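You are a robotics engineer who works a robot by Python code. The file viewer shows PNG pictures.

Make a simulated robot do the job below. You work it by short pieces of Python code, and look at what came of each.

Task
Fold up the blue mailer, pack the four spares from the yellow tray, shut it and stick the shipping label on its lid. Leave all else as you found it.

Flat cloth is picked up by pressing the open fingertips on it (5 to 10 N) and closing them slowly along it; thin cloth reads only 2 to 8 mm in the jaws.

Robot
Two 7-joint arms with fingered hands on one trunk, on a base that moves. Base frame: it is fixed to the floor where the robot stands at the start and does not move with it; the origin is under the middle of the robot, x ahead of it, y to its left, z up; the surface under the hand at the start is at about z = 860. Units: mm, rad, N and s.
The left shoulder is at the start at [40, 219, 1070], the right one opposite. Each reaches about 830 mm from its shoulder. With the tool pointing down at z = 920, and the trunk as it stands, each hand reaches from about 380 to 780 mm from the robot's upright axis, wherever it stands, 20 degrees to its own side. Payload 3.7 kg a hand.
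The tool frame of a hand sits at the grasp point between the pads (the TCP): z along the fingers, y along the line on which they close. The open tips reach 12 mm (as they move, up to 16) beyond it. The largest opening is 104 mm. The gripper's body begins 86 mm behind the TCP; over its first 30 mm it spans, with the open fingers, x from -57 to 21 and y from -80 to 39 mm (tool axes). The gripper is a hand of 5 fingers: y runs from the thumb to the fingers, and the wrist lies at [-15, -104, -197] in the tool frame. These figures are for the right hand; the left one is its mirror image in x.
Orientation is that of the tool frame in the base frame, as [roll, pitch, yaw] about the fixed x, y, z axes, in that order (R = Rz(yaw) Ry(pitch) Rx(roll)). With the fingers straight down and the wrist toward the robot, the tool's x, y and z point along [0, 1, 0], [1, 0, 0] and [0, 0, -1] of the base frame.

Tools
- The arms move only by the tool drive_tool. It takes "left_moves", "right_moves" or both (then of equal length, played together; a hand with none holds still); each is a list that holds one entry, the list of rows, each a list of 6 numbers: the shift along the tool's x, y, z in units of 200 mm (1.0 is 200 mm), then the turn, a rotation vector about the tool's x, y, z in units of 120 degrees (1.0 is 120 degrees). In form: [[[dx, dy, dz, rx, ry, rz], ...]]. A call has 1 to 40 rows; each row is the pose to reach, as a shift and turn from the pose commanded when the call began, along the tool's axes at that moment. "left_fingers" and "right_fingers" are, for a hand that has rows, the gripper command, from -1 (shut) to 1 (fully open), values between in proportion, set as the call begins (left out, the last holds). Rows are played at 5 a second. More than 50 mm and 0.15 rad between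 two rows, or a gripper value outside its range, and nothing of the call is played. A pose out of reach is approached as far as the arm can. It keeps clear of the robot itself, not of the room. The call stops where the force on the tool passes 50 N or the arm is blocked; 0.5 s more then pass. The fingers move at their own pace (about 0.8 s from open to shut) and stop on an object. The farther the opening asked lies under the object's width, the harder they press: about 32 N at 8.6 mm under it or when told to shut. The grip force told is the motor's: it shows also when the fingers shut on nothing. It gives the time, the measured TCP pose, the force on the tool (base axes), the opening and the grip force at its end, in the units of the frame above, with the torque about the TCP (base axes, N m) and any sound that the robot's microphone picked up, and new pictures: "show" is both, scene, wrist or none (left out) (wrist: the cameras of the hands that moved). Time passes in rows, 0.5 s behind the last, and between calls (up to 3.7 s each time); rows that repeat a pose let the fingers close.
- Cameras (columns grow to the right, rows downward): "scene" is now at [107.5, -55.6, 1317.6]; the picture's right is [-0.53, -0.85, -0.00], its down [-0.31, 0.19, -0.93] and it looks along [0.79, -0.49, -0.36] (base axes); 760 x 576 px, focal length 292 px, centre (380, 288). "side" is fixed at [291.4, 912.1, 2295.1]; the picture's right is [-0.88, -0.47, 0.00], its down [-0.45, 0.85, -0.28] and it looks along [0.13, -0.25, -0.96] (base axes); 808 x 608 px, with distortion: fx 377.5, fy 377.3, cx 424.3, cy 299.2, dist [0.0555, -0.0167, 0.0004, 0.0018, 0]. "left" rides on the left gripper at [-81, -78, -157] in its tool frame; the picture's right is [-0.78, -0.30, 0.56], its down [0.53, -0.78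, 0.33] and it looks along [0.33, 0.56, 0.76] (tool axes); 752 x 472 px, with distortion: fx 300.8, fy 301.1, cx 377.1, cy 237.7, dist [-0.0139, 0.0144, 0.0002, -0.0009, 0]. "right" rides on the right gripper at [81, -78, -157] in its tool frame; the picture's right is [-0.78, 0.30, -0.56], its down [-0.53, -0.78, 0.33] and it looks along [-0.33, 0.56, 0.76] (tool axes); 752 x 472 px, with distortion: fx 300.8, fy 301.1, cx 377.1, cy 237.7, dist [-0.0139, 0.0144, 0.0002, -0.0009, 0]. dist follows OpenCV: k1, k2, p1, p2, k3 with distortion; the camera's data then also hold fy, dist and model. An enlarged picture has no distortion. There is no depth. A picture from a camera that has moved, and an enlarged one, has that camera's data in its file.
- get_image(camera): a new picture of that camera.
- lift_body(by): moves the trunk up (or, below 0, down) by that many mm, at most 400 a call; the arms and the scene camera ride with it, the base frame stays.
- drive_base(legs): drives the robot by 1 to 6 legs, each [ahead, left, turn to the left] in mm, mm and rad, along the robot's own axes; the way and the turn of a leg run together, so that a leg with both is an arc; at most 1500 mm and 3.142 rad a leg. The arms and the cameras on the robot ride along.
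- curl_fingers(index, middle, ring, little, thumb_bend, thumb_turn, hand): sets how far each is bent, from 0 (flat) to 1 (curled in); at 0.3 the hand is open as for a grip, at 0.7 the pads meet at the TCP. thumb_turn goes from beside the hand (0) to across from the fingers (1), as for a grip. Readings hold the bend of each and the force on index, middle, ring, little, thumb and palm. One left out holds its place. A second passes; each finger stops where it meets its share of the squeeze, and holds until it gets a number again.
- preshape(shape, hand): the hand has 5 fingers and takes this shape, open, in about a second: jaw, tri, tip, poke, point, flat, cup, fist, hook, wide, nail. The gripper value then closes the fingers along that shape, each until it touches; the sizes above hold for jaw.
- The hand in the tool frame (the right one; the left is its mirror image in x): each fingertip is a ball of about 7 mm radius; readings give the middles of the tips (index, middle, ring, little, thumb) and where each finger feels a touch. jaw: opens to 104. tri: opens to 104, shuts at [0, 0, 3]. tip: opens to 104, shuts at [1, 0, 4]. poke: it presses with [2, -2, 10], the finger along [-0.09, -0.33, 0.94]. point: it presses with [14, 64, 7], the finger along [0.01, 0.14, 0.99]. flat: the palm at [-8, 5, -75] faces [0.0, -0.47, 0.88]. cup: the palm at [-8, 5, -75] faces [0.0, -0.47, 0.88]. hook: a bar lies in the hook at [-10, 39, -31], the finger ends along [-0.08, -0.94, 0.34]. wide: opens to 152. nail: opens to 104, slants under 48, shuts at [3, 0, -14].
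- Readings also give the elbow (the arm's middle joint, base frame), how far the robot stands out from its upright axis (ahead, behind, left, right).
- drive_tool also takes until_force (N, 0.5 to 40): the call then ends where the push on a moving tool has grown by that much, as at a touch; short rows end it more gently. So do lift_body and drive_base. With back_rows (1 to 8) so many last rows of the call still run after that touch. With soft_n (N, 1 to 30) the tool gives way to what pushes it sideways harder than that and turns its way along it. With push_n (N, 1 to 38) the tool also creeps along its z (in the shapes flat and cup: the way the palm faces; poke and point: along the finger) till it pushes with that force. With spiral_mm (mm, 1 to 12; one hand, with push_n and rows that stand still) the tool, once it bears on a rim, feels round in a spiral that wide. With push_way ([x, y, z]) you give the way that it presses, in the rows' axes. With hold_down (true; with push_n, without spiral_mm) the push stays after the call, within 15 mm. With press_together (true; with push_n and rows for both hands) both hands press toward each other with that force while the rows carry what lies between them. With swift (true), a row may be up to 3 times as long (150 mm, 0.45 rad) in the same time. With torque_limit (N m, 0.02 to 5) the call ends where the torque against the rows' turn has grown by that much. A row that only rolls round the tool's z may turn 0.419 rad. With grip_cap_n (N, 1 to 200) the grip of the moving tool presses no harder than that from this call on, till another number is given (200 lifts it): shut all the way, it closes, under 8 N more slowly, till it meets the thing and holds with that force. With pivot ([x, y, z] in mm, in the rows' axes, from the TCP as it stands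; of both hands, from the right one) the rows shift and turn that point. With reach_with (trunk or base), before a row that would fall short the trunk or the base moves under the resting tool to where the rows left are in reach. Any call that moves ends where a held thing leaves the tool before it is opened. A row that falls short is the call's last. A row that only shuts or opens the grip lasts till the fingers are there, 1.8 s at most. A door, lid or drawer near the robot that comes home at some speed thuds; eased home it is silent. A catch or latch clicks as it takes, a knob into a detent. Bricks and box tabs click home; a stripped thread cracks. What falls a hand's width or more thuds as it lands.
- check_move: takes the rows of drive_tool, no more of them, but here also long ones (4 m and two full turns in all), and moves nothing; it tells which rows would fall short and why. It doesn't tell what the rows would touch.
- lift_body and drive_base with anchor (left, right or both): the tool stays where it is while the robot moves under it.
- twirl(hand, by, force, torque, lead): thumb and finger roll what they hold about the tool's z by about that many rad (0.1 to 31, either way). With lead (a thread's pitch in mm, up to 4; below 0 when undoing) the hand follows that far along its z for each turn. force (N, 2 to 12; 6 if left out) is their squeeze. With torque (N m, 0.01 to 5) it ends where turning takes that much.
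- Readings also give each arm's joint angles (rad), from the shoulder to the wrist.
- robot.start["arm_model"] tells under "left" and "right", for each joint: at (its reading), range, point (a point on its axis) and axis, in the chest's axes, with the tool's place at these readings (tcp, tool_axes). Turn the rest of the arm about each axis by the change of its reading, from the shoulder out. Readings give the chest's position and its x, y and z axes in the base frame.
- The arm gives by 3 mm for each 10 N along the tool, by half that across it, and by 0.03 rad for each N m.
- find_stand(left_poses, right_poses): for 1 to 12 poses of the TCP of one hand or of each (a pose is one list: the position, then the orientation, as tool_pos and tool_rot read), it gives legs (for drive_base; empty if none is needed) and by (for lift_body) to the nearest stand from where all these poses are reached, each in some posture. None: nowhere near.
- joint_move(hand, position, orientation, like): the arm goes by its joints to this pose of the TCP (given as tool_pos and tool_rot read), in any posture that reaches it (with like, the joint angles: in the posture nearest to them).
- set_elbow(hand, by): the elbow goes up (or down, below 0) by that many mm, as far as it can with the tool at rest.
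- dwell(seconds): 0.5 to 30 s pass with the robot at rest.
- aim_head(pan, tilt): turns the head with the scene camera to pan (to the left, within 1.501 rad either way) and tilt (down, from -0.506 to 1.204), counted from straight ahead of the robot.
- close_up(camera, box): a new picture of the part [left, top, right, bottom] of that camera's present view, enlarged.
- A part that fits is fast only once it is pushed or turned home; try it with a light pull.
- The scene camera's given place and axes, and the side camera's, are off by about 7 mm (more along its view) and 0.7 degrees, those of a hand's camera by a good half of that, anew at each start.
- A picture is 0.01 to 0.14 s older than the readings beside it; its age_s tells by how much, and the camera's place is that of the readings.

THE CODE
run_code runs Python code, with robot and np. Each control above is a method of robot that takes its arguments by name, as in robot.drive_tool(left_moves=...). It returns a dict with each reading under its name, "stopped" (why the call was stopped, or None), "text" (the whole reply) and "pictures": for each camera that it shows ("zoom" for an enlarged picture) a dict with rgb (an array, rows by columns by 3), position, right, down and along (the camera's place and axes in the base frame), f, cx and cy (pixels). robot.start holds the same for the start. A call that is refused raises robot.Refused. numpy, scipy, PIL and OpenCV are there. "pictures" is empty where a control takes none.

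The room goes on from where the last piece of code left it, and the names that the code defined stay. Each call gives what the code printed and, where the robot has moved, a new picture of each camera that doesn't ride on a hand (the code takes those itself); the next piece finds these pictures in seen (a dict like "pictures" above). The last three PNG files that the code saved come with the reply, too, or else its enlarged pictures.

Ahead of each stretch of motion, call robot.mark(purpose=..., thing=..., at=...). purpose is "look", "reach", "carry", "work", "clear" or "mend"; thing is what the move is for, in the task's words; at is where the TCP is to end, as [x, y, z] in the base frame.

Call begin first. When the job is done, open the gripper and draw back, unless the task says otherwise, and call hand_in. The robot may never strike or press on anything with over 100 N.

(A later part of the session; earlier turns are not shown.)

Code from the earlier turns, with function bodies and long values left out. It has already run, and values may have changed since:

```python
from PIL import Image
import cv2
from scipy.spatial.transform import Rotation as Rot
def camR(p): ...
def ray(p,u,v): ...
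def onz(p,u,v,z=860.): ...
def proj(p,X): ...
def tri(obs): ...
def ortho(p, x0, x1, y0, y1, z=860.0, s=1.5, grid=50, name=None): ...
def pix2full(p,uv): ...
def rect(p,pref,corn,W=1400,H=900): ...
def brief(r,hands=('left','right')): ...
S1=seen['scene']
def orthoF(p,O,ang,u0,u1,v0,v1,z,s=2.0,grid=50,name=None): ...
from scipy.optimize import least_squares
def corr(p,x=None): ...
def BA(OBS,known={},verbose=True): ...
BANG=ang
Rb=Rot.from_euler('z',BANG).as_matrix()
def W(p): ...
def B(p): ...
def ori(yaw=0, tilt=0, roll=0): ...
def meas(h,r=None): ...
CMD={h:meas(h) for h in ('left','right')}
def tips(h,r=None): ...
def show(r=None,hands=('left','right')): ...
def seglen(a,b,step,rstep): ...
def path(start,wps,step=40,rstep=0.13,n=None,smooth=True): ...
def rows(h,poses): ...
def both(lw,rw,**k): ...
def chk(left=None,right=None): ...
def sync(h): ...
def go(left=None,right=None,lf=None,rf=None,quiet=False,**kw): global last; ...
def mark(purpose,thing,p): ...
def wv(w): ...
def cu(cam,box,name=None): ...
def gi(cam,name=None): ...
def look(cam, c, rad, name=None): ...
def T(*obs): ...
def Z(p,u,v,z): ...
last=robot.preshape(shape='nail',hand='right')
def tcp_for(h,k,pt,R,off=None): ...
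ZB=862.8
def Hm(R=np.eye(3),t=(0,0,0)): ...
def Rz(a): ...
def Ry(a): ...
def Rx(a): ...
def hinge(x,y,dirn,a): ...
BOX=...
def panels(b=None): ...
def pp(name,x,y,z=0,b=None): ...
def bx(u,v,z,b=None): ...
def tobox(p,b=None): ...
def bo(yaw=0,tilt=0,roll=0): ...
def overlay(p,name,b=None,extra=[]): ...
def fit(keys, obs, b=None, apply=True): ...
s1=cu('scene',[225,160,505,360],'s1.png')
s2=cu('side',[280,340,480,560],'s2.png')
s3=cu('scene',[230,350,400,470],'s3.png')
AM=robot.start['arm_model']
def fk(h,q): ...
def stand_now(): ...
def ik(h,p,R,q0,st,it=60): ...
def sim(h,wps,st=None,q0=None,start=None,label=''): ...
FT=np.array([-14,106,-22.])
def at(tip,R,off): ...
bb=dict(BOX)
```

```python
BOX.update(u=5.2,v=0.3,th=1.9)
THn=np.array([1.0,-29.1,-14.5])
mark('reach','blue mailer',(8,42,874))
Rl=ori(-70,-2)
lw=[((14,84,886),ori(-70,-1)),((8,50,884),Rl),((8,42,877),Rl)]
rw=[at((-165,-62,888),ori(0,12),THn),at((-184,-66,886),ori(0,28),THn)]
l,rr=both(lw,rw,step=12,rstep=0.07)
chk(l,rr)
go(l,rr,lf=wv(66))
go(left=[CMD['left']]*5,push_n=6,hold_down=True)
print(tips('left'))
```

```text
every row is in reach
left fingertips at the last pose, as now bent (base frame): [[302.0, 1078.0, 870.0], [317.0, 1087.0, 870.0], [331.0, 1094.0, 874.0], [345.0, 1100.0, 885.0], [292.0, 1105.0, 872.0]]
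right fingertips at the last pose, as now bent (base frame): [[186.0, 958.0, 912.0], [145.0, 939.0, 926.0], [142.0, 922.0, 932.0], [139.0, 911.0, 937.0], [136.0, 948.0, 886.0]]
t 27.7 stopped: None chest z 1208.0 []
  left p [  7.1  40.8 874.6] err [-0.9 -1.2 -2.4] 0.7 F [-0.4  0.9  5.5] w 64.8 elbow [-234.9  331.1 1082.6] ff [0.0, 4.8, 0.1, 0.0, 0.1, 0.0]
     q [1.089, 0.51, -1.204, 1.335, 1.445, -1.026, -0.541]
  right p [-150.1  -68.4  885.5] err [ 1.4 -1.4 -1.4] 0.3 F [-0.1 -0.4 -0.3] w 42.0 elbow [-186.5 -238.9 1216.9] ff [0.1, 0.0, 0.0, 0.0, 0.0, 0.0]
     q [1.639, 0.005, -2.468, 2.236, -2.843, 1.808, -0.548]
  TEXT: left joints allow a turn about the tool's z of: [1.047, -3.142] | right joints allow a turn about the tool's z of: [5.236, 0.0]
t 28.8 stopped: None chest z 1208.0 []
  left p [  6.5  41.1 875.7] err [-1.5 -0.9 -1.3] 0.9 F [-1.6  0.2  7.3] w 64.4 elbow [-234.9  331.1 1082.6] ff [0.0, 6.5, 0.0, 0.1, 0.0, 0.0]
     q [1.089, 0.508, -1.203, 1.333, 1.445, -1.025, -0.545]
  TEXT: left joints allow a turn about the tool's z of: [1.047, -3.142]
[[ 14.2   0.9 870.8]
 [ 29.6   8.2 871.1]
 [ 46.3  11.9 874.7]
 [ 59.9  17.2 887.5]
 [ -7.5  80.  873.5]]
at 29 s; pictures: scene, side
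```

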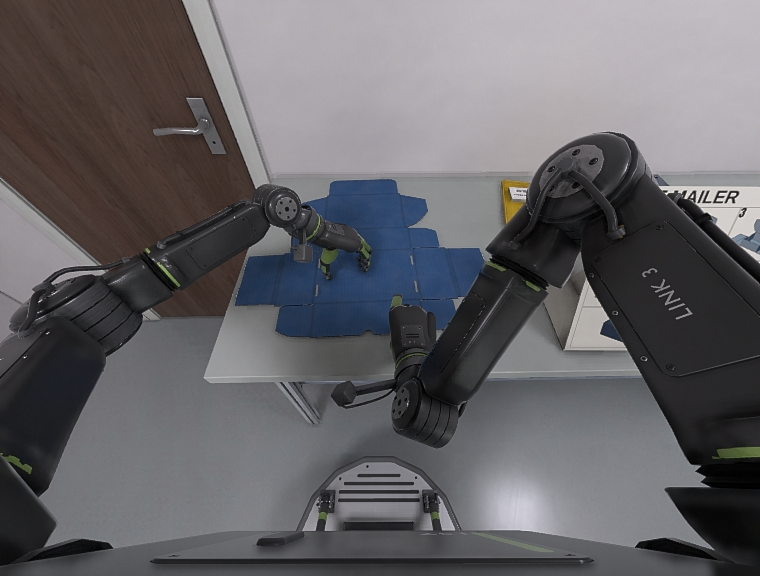

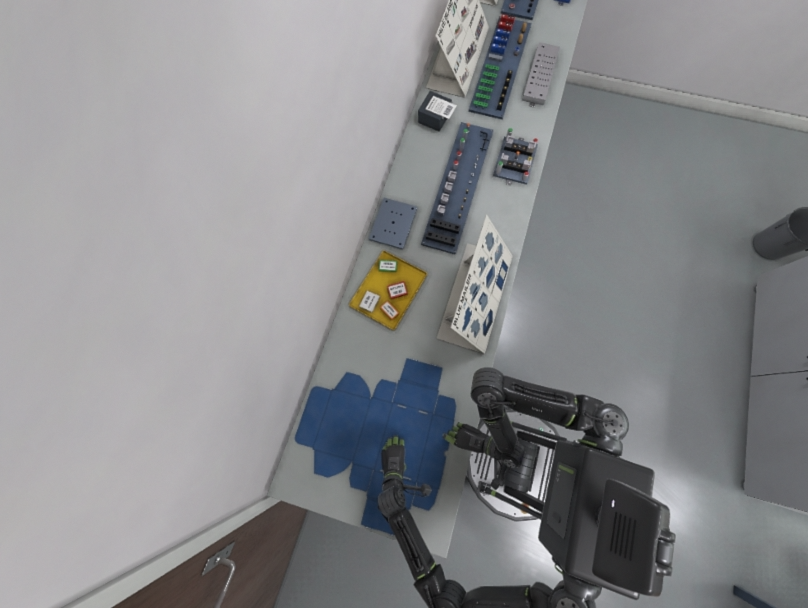

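```python
p,R=CMD['left']
R2=Rot.from_rotvec(np.radians(2.0)*(Rz(-70)@np.array([0,-1,0]))).as_matrix()@R
go(left=path(CMD['left'],[(p,R2)],n=2)+[(p,R2)]*3,push_n=8,hold_down=True)
print(tips('left'))
```

```text
t 30.0 stopped: None chest z 1208.0 []
  left p [  7.6  40.7 875.1] err [ 0.9 -0.4  1.6] 0.5 F [-0.9  2.   8. ] w 65.7 elbow [-242.7  332.5 1076.1] ff [0.0, 5.1, 0.1, 0.1, 2.4, 0.0]
     q [1.073, 0.518, -1.189, 1.337, 1.459, -1.005, -0.564]
  TEXT: left joints allow a turn about the tool's z of: [1.047, -3.142]
[[ 15.4   0.4 871.3]
 [ 31.9   5.6 870.6]
 [ 47.5  11.6 875.2]
 [ 61.   17.2 888. ]
 [ -6.4  79.5 871.8]]
at 30 s; pictures: scene, side
```

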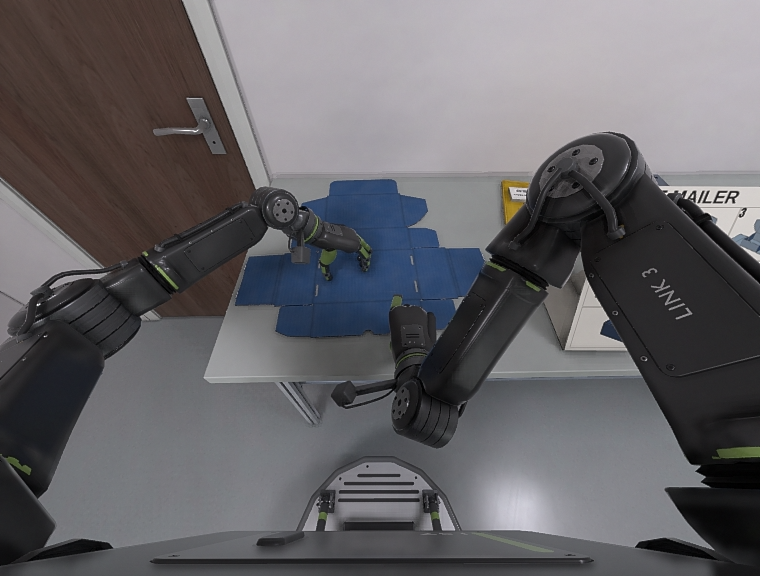

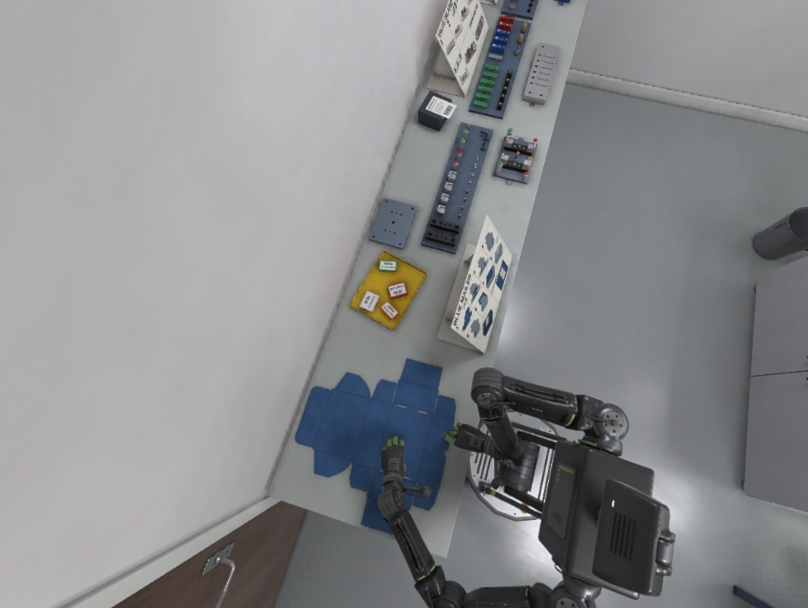

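```python
def leg_to(u,v,hd):
    st=stand_now(); d=Rz(st[2]).T@np.array([u-st[0],v-st[1],0]); t=np.radians(hd-st[2])
    if abs(t)>1e-3:
        c=(t/2)/np.tan(t/2); d=np.array([c*d[0]+t/2*d[1], -t/2*d[0]+c*d[1]])
    return [float(d[0]),float(d[1]),float(t)]
def drive(legs,**k):
    global last
    last=robot.drive_base(legs=legs,**k)
    for h in ('left','right'): sync(h)
    print('stand',np.round(stand_now(),1)); show()
st=stand_now(); rel=tobox((st[0],st[1],ZB)); tgt=dict(BOX); tgt.update(u=-180,v=200,th=-1)
e=bx(rel[0],rel[1],0,tgt); leg=leg_to(e[0],e[1],st[2]+tgt['th']-BOX['th']); print(e,leg)
lrel=tobox(meas('left')[0])
mark('carry','blue mailer',bx(*lrel,tgt))
drive([leg])
s1=cu('scene',[225,160,505,360],'s1.png')
s2=cu('side',[340,410,560,608],'s2.png')
```

```text
[-727.1  207.   862.8] [-196.2499635607906, 218.25736706497952, -0.05061454830783555]
stand [-727.9  207.5   -3.9 1207.6]
t 32.5 stopped: None chest z 1207.6 []
  left p [-173.4  245.6  871. ] err [0.1 0.2 1. ] 0.0 F [0.5 1.4 3.3] w 65.2 elbow [-411.   548.2 1078.1] ff [0.0, 3.3, 0.0, 0.0, 0.2, 0.0]
     q [1.07, 0.518, -1.19, 1.339, 1.457, -1.004, -0.565]
  right p [-336.1  143.7  886.7] err [0. 0. 0.] 0.0 F [-0.6 -0.1  0.1] w 42.0 elbow [-379.7  -23.2 1214.9] ff [0.1, 0.0, 0.0, 0.1, 0.0, 0.1]
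     q [1.635, 0.005, -2.47, 2.238, -2.847, 1.815, -0.543]
at 32 s; pictures: scene, side, s1.png, s2.png
```

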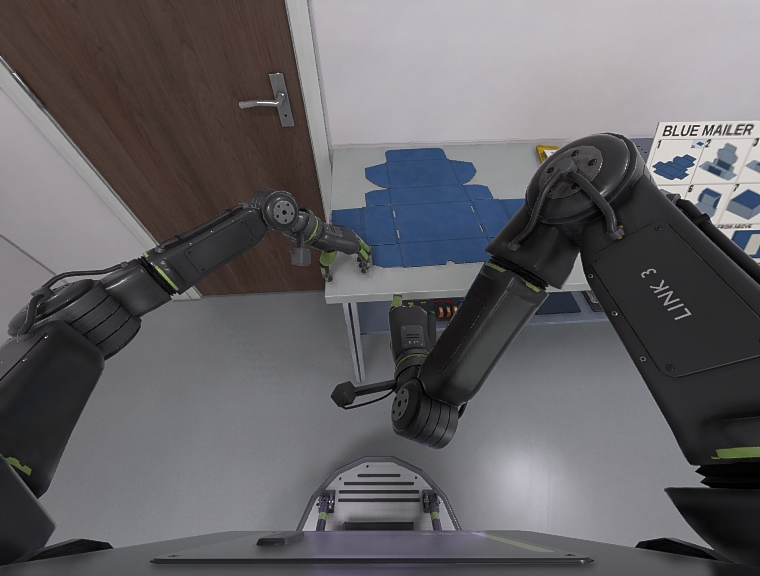

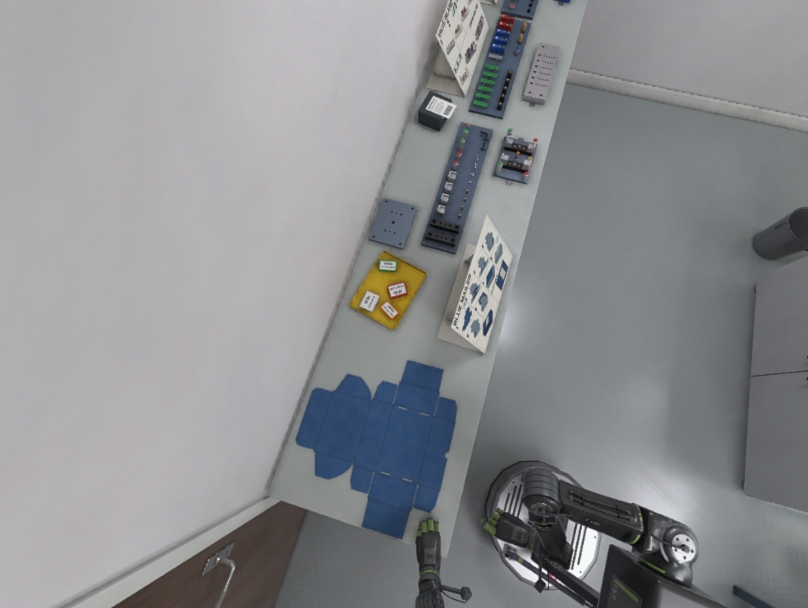

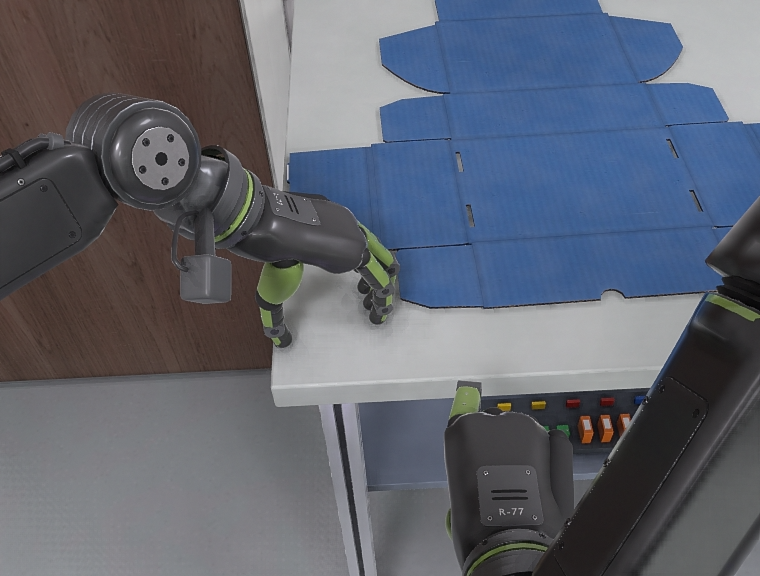

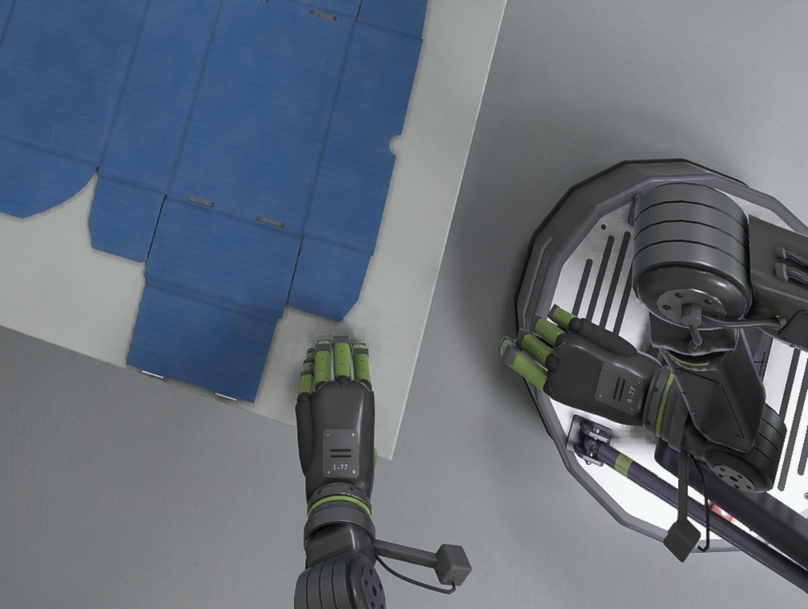

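```python
fit(['u','v','th'],[(s2,127,365,'r2L',78.3,-70.4),(s2,256,402,'r2L',78.3,70.4),(s2,342,322,'eFL',71.5,61.5),(s2,422,39,'front',79,115.5),(s2,92,246,'eBL',71.5,-61.5)])
FR=np.array([0,108,-20.])
qm=[1.1,0.55,-1.15,1.3,1.3,-1.3,0.8]
hov=at((10,35,1000),ori(15,-12),FR)
q=sim('right',[hov],q0=qm,start=hov); print(hov[0])
q2=sim('right',[at((15,40,870),ori(15,-12),FR),at((-170,240,870),ori(12,-12),FR)],q0=q,start=hov)
# at the closer stand (box frame)
st=(-440,120,-15,1150)
s0=at((10,40,870),ori(13,-12),FR)
sim('right',[s0,at((0,-20,880),ori(50,-12),FR),at((5,-20,870),ori(85,-12),FR)],st=st,q0=q2,start=s0)
wps=[at((60,230,1000),ori(-80,10),FT),at((145,200,850),ori(-88,28),FT),at((145,105,850),ori(-88,28),FT),at((117,105,915),ori(-88,28),FT),at((52,105,924),ori(-90,2),FT),at((-140,210,900),ori(-85,15),FT),at((-140,105,850),ori(-80,28),FT),at((-52,105,924),ori(-90,2),FT),at((0,275,850),ori(-90,25),FT),at((0,125,1020),ori(-90,0),FT)]
sim('left',wps,st=st,start=at((-100,230,1000),ori(-70,0),FT))
```

```text
{'u': 0.0, 'v': 4.3, 'th': 2.1} res mm [1.3 1.3 1.5 0.6 3. ]
 right [ -96.1    6.6 1002.9] q [1.42, 0.41, -1.2, 1.01, 1.19, -1.33, 0.22] margin 0.68 j6 worst 0 elbow [-416.2 -140.3 1170.4] wrist [-151.1  -23.7 1217.6]
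[ -96.1    6.6 1002.9]
 right [-91.1  11.6 872.9] q [1.23, 0.34, -1.25, 0.86, 1.12, -1.08, 0.17] margin 0.74 j2 worst 0 elbow [-421.  -118.6 1112.3] wrist [-146.1  -18.7 1087.6]
 right [-277.4  217.2  872.9] q [1.11, 0.24, -1.41, 1.67, 0.74, -1.45, 1.11] margin 0.56 j6 worst 0 elbow [-427.   -88.1 1073.7] wrist [-334.   189.8 1087.6]
 right [-97.   15.3 872.9] q [1.15, 0.47, -1.37, 2.16, 0.86, -1.57, 1.09] margin 0.36 j4 worst 0 elbow [-232.7 -290.6 1035.9] wrist [-153.1  -13.  1087.7]
 right [ -70.6 -104.1  882.9] q [1.22, 0.82, -1.31, 1.98, 1.36, -1.22, -0.02] margin 0.54 j4 worst 0 elbow [-305.1 -367.6 1076.5] wrist [ -98.3 -160.5 1097.6]
 right [  -4.6 -129.4  872.9] q [1.27, 0.62, -1.31, 1.48, 1.67, -1.37, -0.95] margin 0.64 j6 worst 0 elbow [-253.4 -330.1 1076.1] wrist [   5.1 -191.6 1087.6]
 left [ 56.3 331.5 959.9] q [0.99, 1.43, -0.97, 1.76, 2.15, -1.09, -0.98] margin 0.71 j5 worst 0 elbow [-210.1  609.8 1125.8] wrist [  47.3  469.1 1136. ]
 left [156.1 283.7 780.8] q [0.86, 0.79, -0.98, 0.73, 2.4, -1.31, -1.81] margin 0.46 j5 worst 0 elbow [-111.2  481.6 1005.6] wrist [164.6 468.9 905.9]
 left [156.1 188.7 780.8] q [0.87, 0.7, -1.03, 0.89, 2.35, -1.1, -1.68] margin 0.51 j5 worst 0 elbow [-102.5  456.7  995.3] wrist [164.6 373.9 906. ]
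 left [128.1 188.7 845.8] q [0.88, 0.89, -1.03, 1.26, 2.33, -0.98, -1.46] margin 0.53 j5 worst 0 elbow [-119.8  507.  1022.8] wrist [136.6 373.9 970.9]
 left [ 66.  210.2 898.3] q [1.22, 1.05, -1.29, 1.71, 1.87, -1.06, -0.8] margin 0.80 j4 worst 0 elbow [-117.4  537.7 1095.9] wrist [  81.   321.4 1091.8]
 left [-134.5  307.5  851.3] q [0.85, 1.78, -1.53, 2.3, 2.43, -0.48, -1.58] margin 0.22 j4 worst 0 elbow [-298.2  636.1 1181.8] wrist [-132.8  460.2 1014.8]
 left [-140.7  189.4  780.8] q [0.18, 1.33, -1.1, 2.2, 2.84, -0.12, -2.15] margin 0.02 j5 worst 0 elbow [-242.2  609.8 1059.3] wrist [-158.   374.1  906. ]
 left [-38.  210.2 898.3] q [2.18, 1.09, -2.53, 2.14, 2.11, -0.5, -0.78] margin 0.03 j3 worst 0 elbow [-140.7  553.6 1227.3] wrist [ -23.   321.4 1091.8]
 left [ 14.  361.8 785.3] q [0.89, 1.35, -1.52, 1.41, 2.84, -1.03, -2.05] margin 0.02 j5 worst 0 elbow [-199.3  599.9 1094.3] wrist [ 29.  539.8 919.9]
 left [ 14. 231. 998.] q [1.76, 1.21, -1.65, 1.94, 2.04, -1.1, -0.65] margin 0.57 j4 worst 0 elbow [-146.4  569.8 1173.2] wrist [  29.   335.4 1195.3]
at 32 s; pictures: none, as the robot has not moved
```

```python
def act(fn,**k):
    global last
    last=getattr(robot,fn)(**k); return last
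def jm(h,p,R,like=None):
    global last
    kw=dict(hand=h,position=[float(x) for x in W(p)],orientation=[float(x) for x in Rot.from_matrix(Rb@R).as_euler('xyz')])
    if like is not None: kw['like']=[float(x) for x in like]
    last=robot.joint_move(**kw); CMD[h]=(np.array(p,float),R); show(hands=[h])
mark('mend','blue mailer',hov[0])
pl=CMD['left'][0]
l,rr=both([(pl+[0,8,40],ori(-70,0)),((-190,400,980),ori(-75,5))],[((-325,120,940),ori(0,18)),((-270,60,1040),ori(5,5))])
chk(l,rr)
go(l,rr)
act('preshape',shape='flat',hand='right'); print(last['right_fingertips'],last['right_bend'])
jm('right',*hov,like=q)
print(tips('right'))
```

```text
every row is in reach
left fingertips at the last pose, as now bent (base frame): [[46.0, 1364.0, 981.0], [61.0, 1371.0, 981.0], [77.0, 1379.0, 985.0], [89.0, 1386.0, 997.0], [15.0, 1439.0, 976.0]]
right fingertips at the last pose, as now bent (base frame): [[51.0, 1062.0, 1056.0], [21.0, 1043.0, 1086.0], [22.0, 1026.0, 1094.0], [23.0, 1015.0, 1101.0], [-3.0, 1046.0, 1052.0]]
t 34.8 stopped: None chest z 1209.1 []
  left p [-191.9  398.5  981.4] err [-1.9 -1.5  1.4] 0.2 F [-0.4  0.5 -0.4] w 64.9 elbow [-468.1  652.8 1125. ] ff [0.0, 0.0, 0.1, 0.1, 0.1, 0.0]
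     q [1.093, 0.92, -0.976, 1.517, 1.784, -1.22, -0.803]
  right p [-270.3   58.3 1038.9] err [-0.3 -1.7 -1.1] 0.2 F [ 0.4  0.1 -0.9] w 42.0 elbow [-492.6 -216.4 1338.4] ff [0.0, 0.0, 0.0, 0.0, 0.0, 0.0]
     q [2.157, 0.696, -2.178, 2.211, -2.14, 1.004, -1.562]
  TEXT: left joints allow a turn about the tool's z of: [2.269, -3.491] | right joints allow a turn about the tool's z of: [5.411, -0.698]
[[9.6, 93.1, -21.3], [-10.8, 99.4, -13.5], [-33.1, 93.5, -18.7], [-56.6, 68.1, -29.7], [48.5, 51.8, -46.7]] [0.04, 0.05, 0.04, 0.13, 0.34, 0.22]
t 41.1 stopped: None chest z 1210.2 []
  right p [ -97.3    7.2 1002.8] err [-1.3  0.6 -0.1] 0.1 F [-0.9 -0.  -0.4] w 95.9 elbow [-414.7 -145.8 1159.4] ff [0.0, 0.0, 0.1, 0.1, 0.0, 0.0]
     q [1.368, 0.422, -1.115, 1.075, 1.122, -1.372, 0.243]
[[  -4.9   43.1 1006.1]
 [   9.7   25.1  999.1]
 [   7.8    3.5 1005.7]
 [  -4.1  -24.5 1022.9]
 [ -45.    63.9 1037.1]]
at 41 s; pictures: scene, side
```

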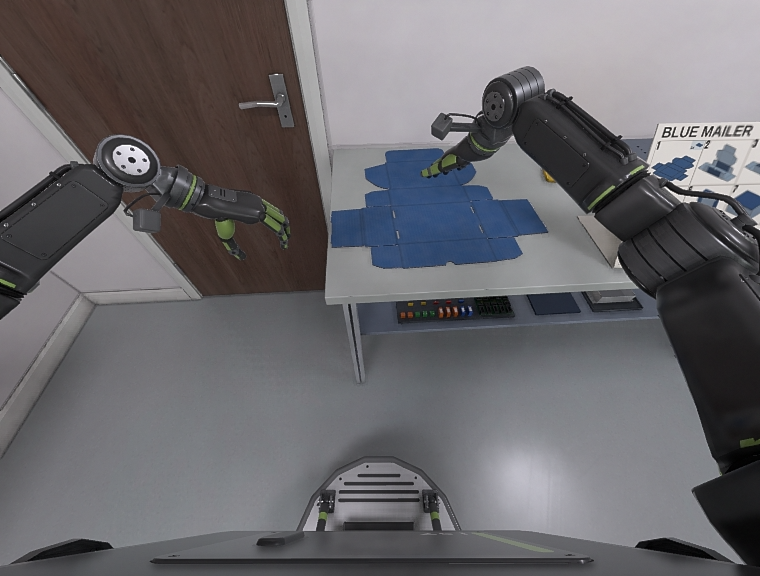

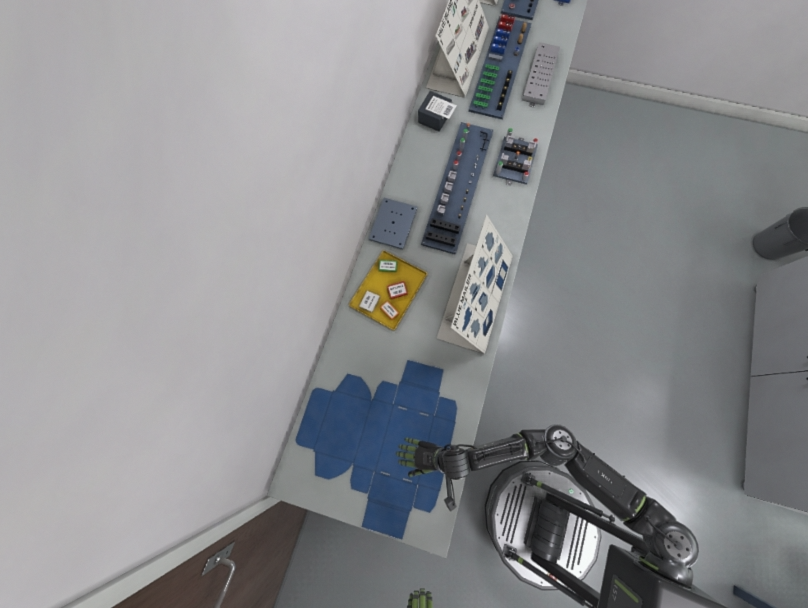

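```python
act('curl_fingers',index=0.135,middle=0.04,ring=0.115,hand='right'); print(last['right_fingertips'],last['right_bend'])
print(tips('right'))
a=look('side',tips('right')[1]+[-50,0,30],110,'a.png')
b=look('left',tips('right')[1]+[-50,0,30],130,'b.png')
```

```text
[[9.2, 81.9, -9.7], [-11.1, 100.6, -14.4], [-31.0, 84.7, -13.3], [-55.3, 72.8, -32.6], [41.2, 56.7, -47.1]] [0.13, 0.04, 0.11, 0.03, 0.33, 0.04]
[[ -20.8   36.9  993. ]
 [   3.1   22.3  993.7]
 [  -6.9   -1.   995.9]
 [  -7.9  -26.4 1017.3]
 [ -45.3   63.5 1034.8]]
at 42 s; pictures: scene, side, a.png, b.png
```

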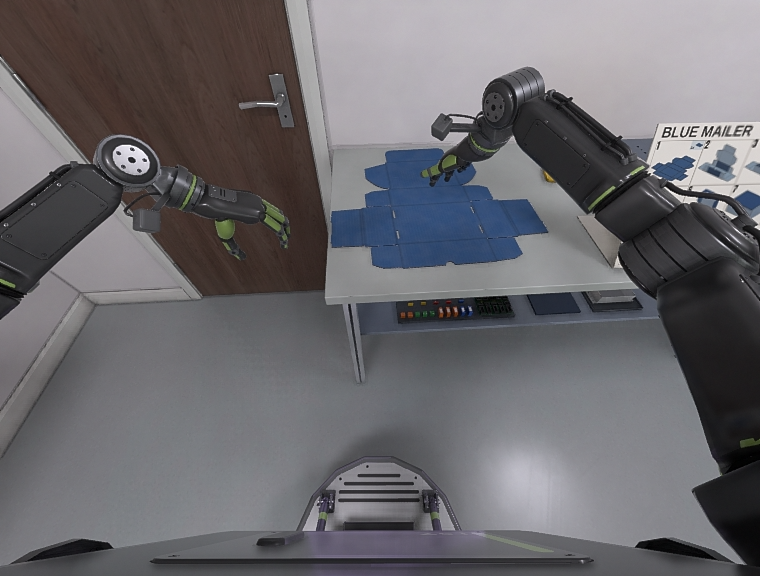

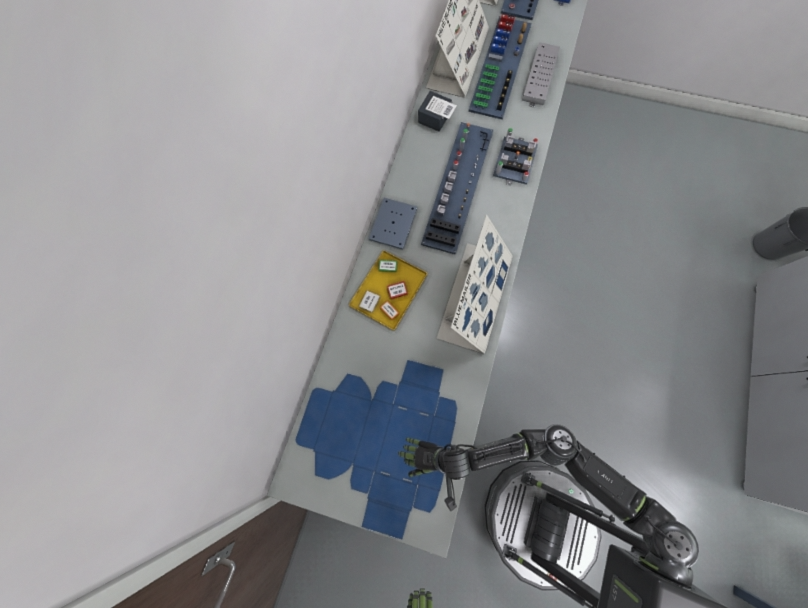

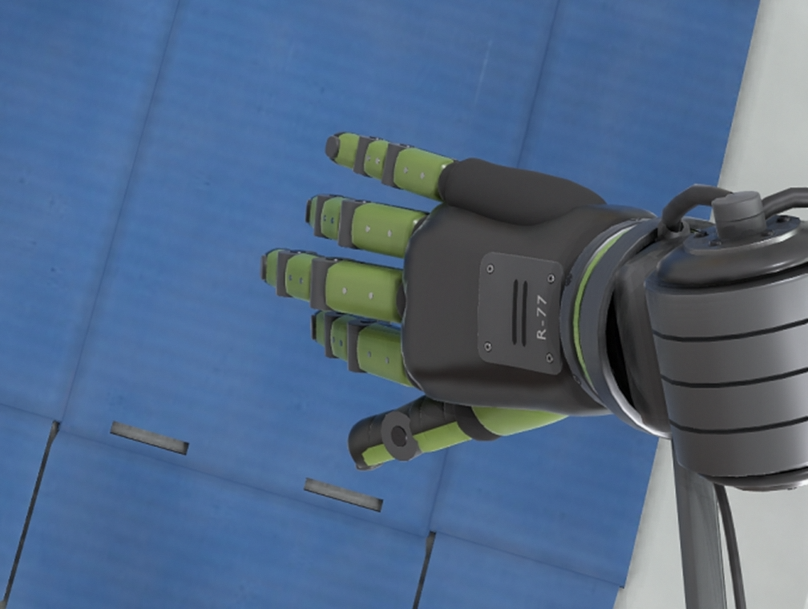

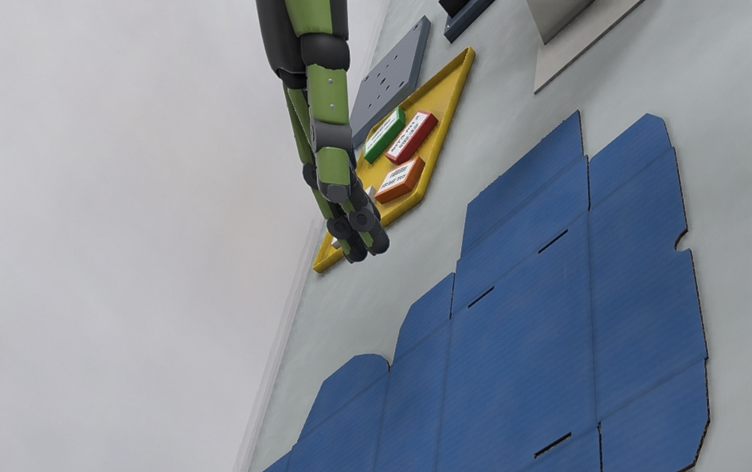

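```python
ft=np.array(last['right_fingertips'])[:3]; PADR=ft.mean(0)
nrm=np.cross(ft[1]-ft[0],ft[2]-ft[0]); nrm/=np.linalg.norm(nrm); nrm*=np.sign(nrm[2])
def level(R,n):
    a=R@n; ax=np.cross(a,[0,0,-1.]); return Rot.from_rotvec(ax/np.linalg.norm(ax)*np.arcsin(np.linalg.norm(ax))).as_matrix()@R
Rh=level(ori(15,-10),nrm); print(Rh@ft.T)
def down(h): return [float(x) for x in CMD[h][1].T@np.array([0,0,-1.])]
w1=at(bx(5,38,14),Rh,PADR)
mark('reach','blue mailer',at(bx(5,38,7),Rh,PADR)[0])
go(right=path(CMD['right'],[w1],step=30),quiet=True)
go(right=[CMD['right']]*6,push_n=6,push_way=down('right'))
print(tips('right'))
rel0=tobox(meas('right')[0])
tgt=dict(BOX); tgt.update(u=-180,v=200,th=-1)
pe=bx(*rel0,tgt); mark('carry','blue mailer',pe)
p,R=CMD['right']; pe[2]=p[2]
go(right=path(CMD['right'],[(p+(pe-p)*0.2,Rz(-0.6)@R)],step=11),push_n=6,push_way=down('right'))
s2=cu('side',[300,360,520,580],'s2.png')
```

```text
[[ 77.1 100.9  90.8]
 [ 30.5  15.8  -7.6]
 [ -3.2  -3.2  -3.2]]
t 45.9 stopped: None chest z 1206.9 []
  right p [-86.   28.2 871.9] err [-0.  -1.4 -8.1] 0.8 F [-1.  -1.   4.7] w 39.9 elbow [-425.8 -128.2 1093.1] ff [0.1, 1.1, 3.5, 0.1, 0.1, 0.0]
     q [1.164, 0.361, -1.143, 0.937, 1.093, -1.056, 0.188]
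  TEXT: right joints allow a turn about the tool's z of: [1.222, -0.524]
[[ -8.9  59.  869.8]
 [ 15.   44.4 870.1]
 [  4.4  21.5 869.2]
 [  4.   -5.7 889.6]
 [-35.1  81.7 912.9]]
t 47.4 stopped: None chest z 1206.8 []
  right p [-121.9   67.7  870. ] err [-0.3 -0.7 -0.5] 0.4 F [ 0.4 -1.5  3.7] w 40.3 elbow [-436.7 -136.4 1081.8] ff [2.1, 0.1, 0.2, 0.0, 0.0, 0.1]
     q [1.115, 0.4, -1.175, 1.187, 0.974, -1.108, 0.429]
  TEXT: right joints allow a turn about the tool's z of: [1.396, -0.873]
at 47 s; pictures: scene, side, s2.png
```

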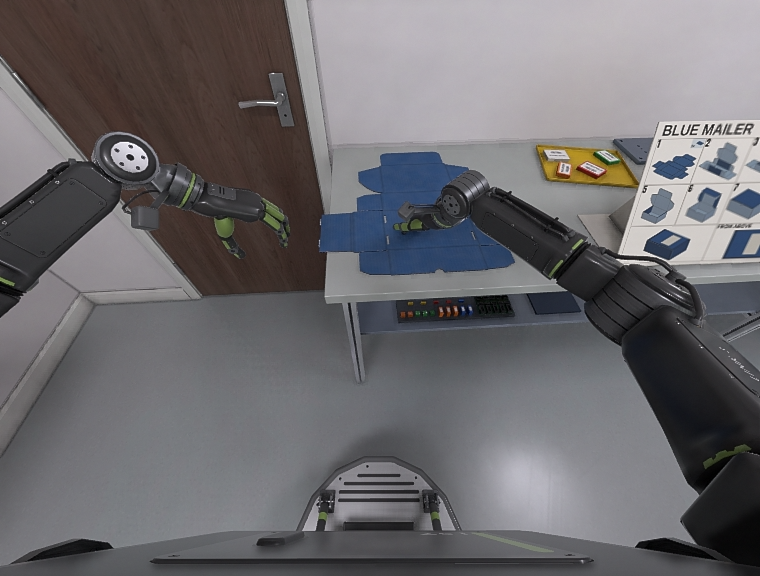

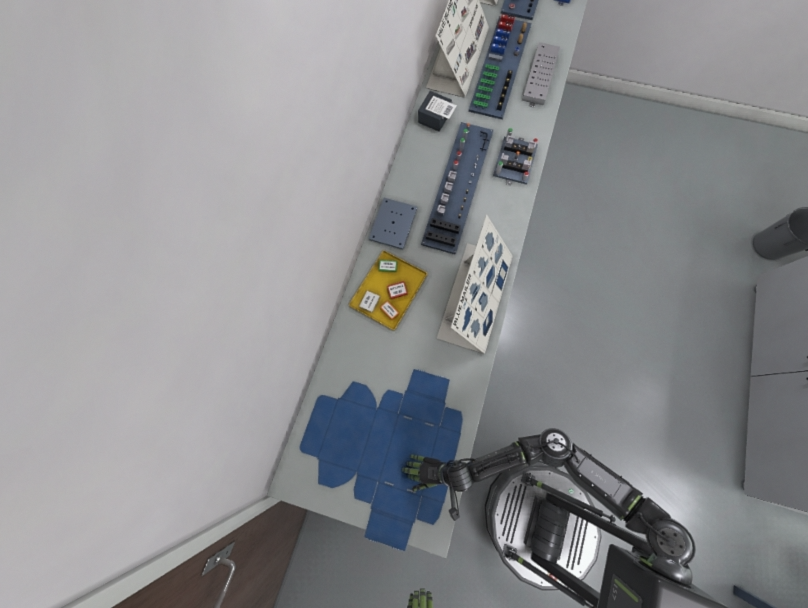

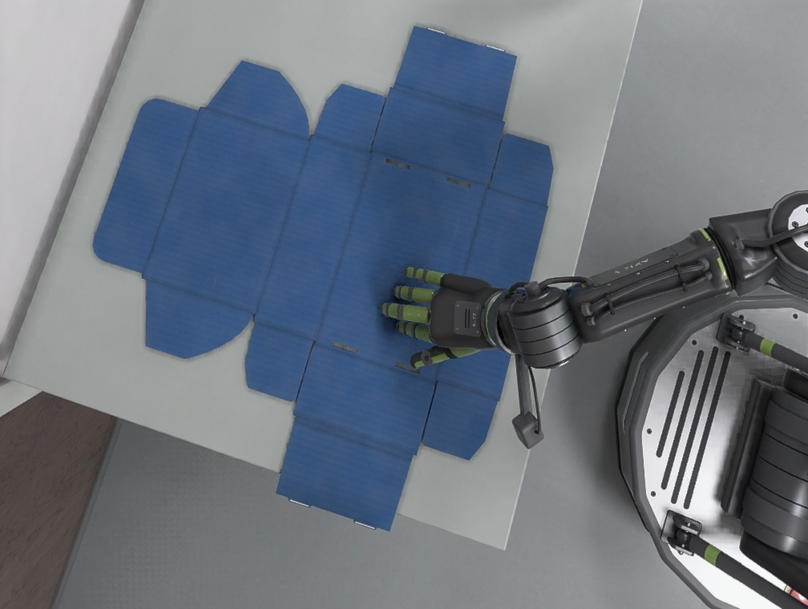

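```python
fit(['u','v','th'],[(s2,415,26,'r2R',78.3,70.4),(s2,517,55,'r2R',78.3,-70.4),(s2,242,61,'dR',71,117.5),(s2,146,345,'dL',71,-117.5),(s2,277,492,'r2L',78.3,-70.4),(s2,389,530,'r2L',78.3,70.4),(s2,470,460,'eFL',71.5,61.5)])
rel1=tobox(meas('right')[0]); print(rel0,rel1)
p,R=CMD['right']; pe=bx(*rel1,tgt); pe[2]=p[2]
go(right=path(CMD['right'],[(pe,Rz(tgt['th']-BOX['th'])@R)],step=14),push_n=6,push_way=down('right'))
s2=cu('side',[330,410,550,608],'s2.png')
s1=cu('scene',[220,150,560,400],'s1.png')
```

```text
{'u': -25.6, 'v': 31.1, 'th': 0.6} res mm [0.8 1.3 1.3 0.4 0.5 1.6 1.1]
[-85.1  27.    9.1] [-96.   37.5   7.2]
t 51.4 stopped: None chest z 1206.9 []
  right p [-274.8  238.6  868.4] err [ 0.5 -0.6 -0.5] 0.3 F [ 1.4 -1.8  6.8] w 39.0 elbow [-439.8  -79.  1035.5] ff [0.1, 2.3, 4.0, 0.1, 0.1, 0.1]
     q [0.976, 0.22, -1.292, 1.707, 0.602, -1.449, 1.072]
  TEXT: right joints allow a turn about the tool's z of: [1.92, -2.269]
at 51 s; pictures: scene, side, s2.png, s1.png
```

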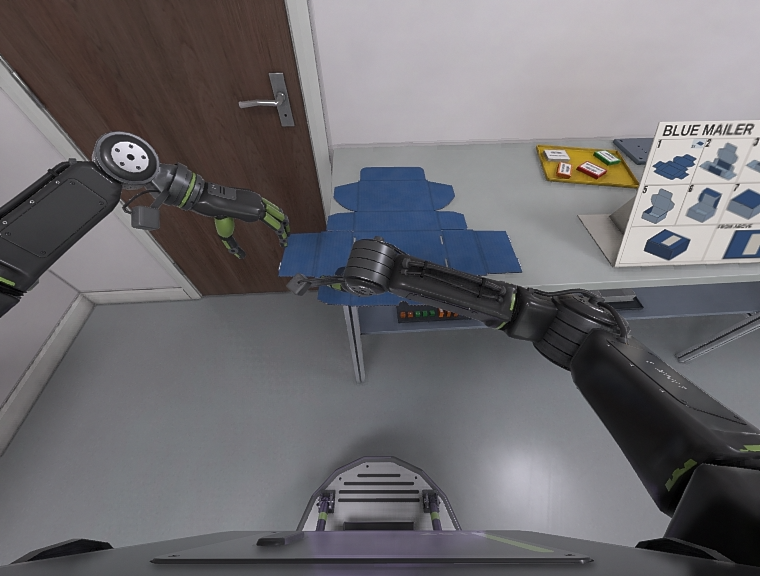

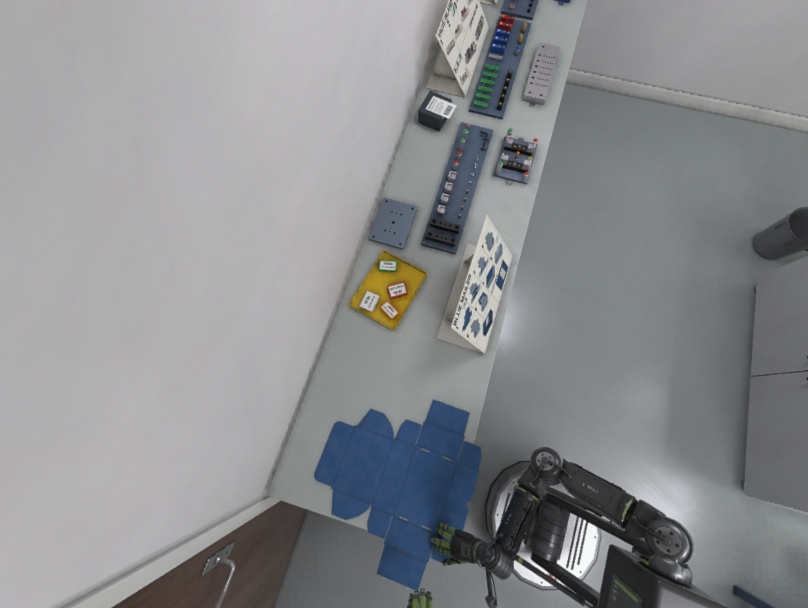

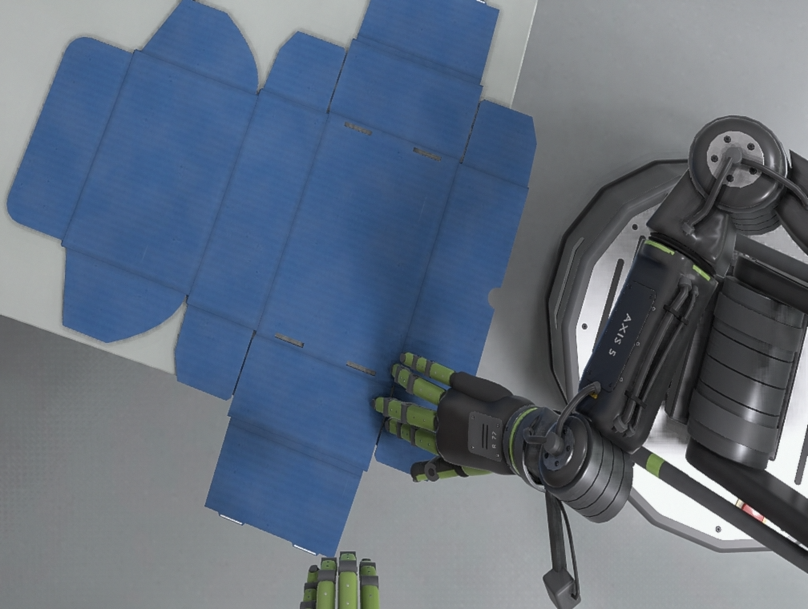

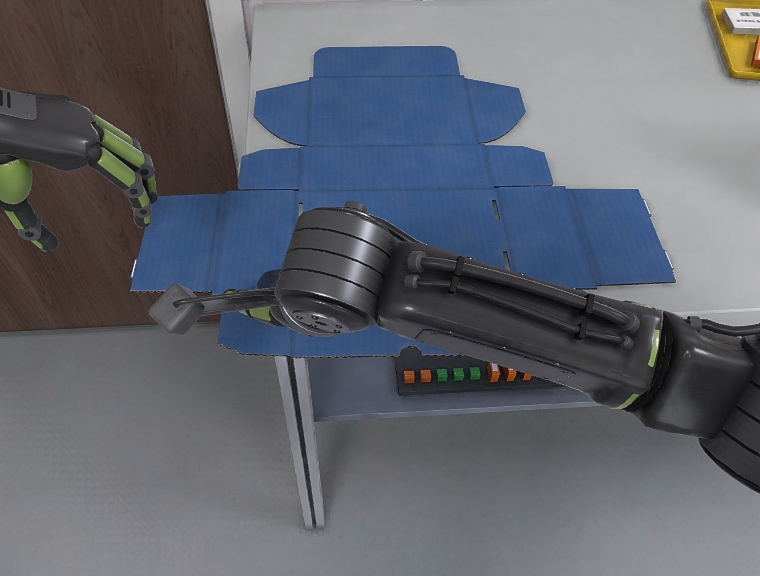

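```python
fit(['u','v','th'],[(s2,498,9,'r2R',78.3,-70.4),(s2,63,324,'dL',71,-117.5),(s2,205,505,'r2L',78.3,-70.4),(s2,533,116,'eFR',71.5,-61.5),(s2,298,32,'eBR',71.5,61.5),(s2,178,379,'eBL',71.5,-61.5)])
fit(['u','v','th'],[(s1,131,291,'r2L',78.3,70.4),(s1,639,189,'r2R',78.3,70.4),(s1,676,282,'r2R',78.3,-70.4),(s1,519,88,'dR',71,117.5),(s1,255,91,'dL',71,-117.5),(s1,218,344,'eFL',71.5,61.5)],apply=False)
print([tobox(t) for t in tips('right')], tips('right'), last['right_fingertips'])
```

```text
{'u': -111.3, 'v': 118.7, 'th': -2.4} res mm [1.2 0.4 0.2 1.2 1.6 1. ]
{'u': -111.6, 'v': 120.3, 'th': -2.4} res mm [0.7 0.8 0.5 0.9 1.7 0.6]
[array([-85. , 146.3,   8.1]), array([-65. , 133.6,   5. ]), array([-74.4,  99.9,   4. ]), array([-77.2,  78.4,  25.5]), array([-117.4,  166.3,   46.9])] [[-190.3  268.4  870.9]
 [-170.7  254.9  867.8]
 [-181.5  221.6  866.8]
 [-185.2  200.3  888.3]
 [-221.8  289.7  909.7]] [[10.7, 87.8, -14.6], [-6.9, 104.0, -15.2], [-37.0, 86.2, -13.8], [-55.4, 74.7, -35.2], [41.2, 56.7, -47.1]]
at 51 s; pictures: none, as the robot has not moved
```

```python
IR=np.array([9.2,81.9,-9.7])
Rp=Rz(12)@Rh
mark('reach','blue mailer',at(bx(104,-203,5),Rp,IR)[0])
p,R=CMD['right']
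wps=[(p+[10,-10,22],R),at(bx(40,-100,35),Rp,IR),at(bx(102,-203,22),Rp,IR),at(bx(104,-204,5.5),Rp,IR)]
ps=path(CMD['right'],wps[:3],step=40)+path(wps[2],wps[3:],step=7)
chk(right=ps)
go(right=ps)
print([tobox(t) for t in tips('right')])
a=look('right',tips('right')[0],70,'a.png')
```

```text
every row is in reach
right fingertips at the last pose, as now bent (base frame): [[309.0, 968.0, 867.0], [331.0, 963.0, 863.0], [337.0, 929.0, 863.0], [344.0, 909.0, 884.0], [273.0, 973.0, 907.0]]
t 54.9 stopped: None chest z 1206.3 []
  right p [ -83.4 -135.7  870.1] err [ 1.4 -0.5 -1.4] 0.6 F [-2.7  0.4  4.9] w 39.0 elbow [-408.6 -122.  1130.6] ff [0.1, 0.2, 5.1, 0.0, 0.0, 0.0]
     q [1.283, 0.34, -0.935, 0.257, 1.379, -1.127, -0.77]
  TEXT: right joints allow a turn about the tool's z of: [0.0, 0.0]
[array([ 110.3, -199.7,    7.8]), array([ 131. , -211.8,    4.5]), array([ 127.3, -235.9,    1.1]), array([ 135.7, -263.2,   24.7]), array([  74.9, -188.4,   47.4])]
at 55 s; pictures: scene, side, a.png
```

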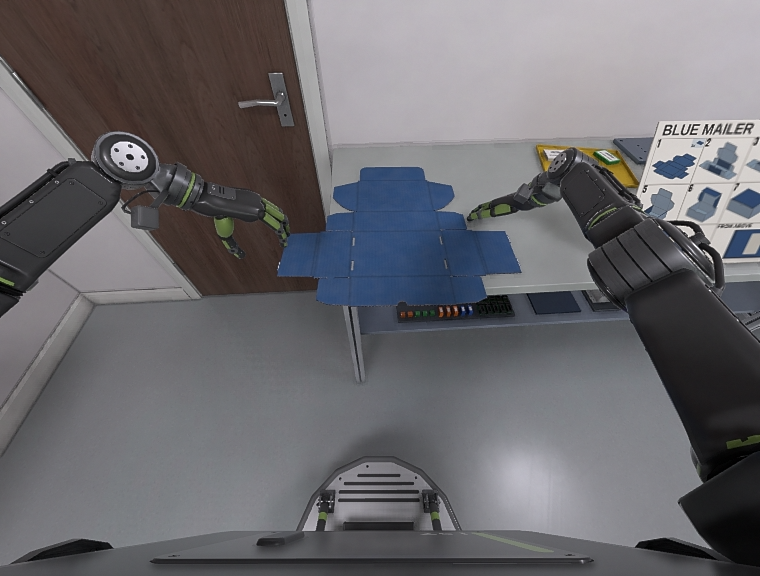

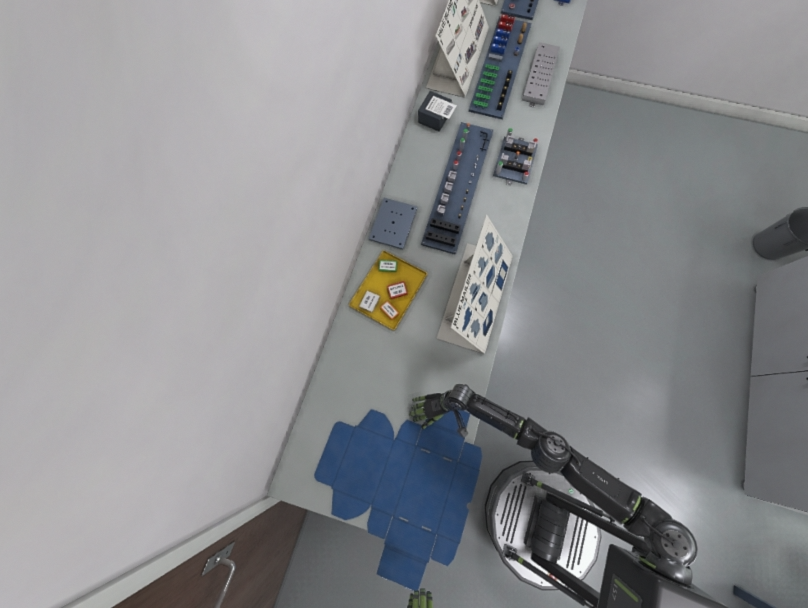

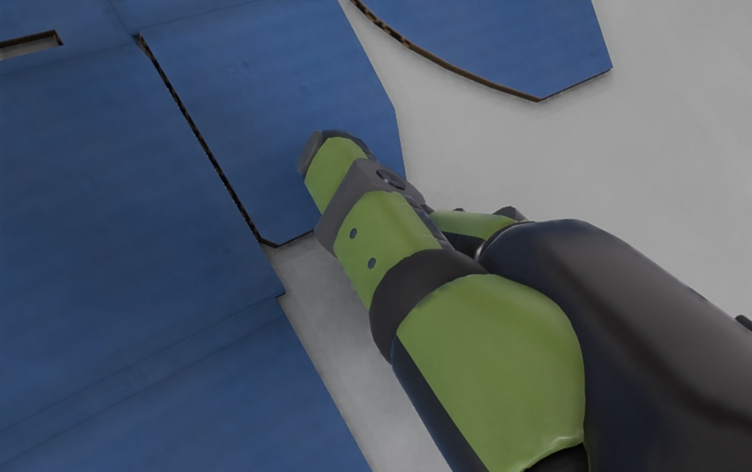

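```python
ft=np.array(last['right_fingertips'])[:3]; PADR=ft.mean(0); print(ft)
nrm=np.cross(ft[1]-ft[0],ft[2]-ft[0]); nrm/=np.linalg.norm(nrm); nrm*=np.sign(nrm[2])
p,R=meas('right'); Rp=level(R,nrm); print(np.degrees(Rot.from_matrix(Rp@R.T).as_rotvec()))
c0=p+R@PADR; c0[2]=865.5
w0=at(c0+[-3,0,0],Rp,PADR); w1=at(c0+[-3,91,0],Rp,PADR)
ps=path(CMD['right'],[w0],n=3)+path(w0,[w1],step=13)
chk(right=ps)
```

```text
[[ 10.7  87.8 -14.6]
 [-10.3  99.8 -15.1]
 [-29.6  85.2 -10.8]]
[-8.7 -3.6  0. ]
every row is in reach
right fingertips at the last pose, as now bent (base frame): [[287.0, 1056.0, 860.0], [310.0, 1048.0, 859.0], [311.0, 1022.0, 860.0], [322.0, 1001.0, 887.0], [248.0, 1066.0, 896.0]]
at 55 s; pictures: scene, side
```

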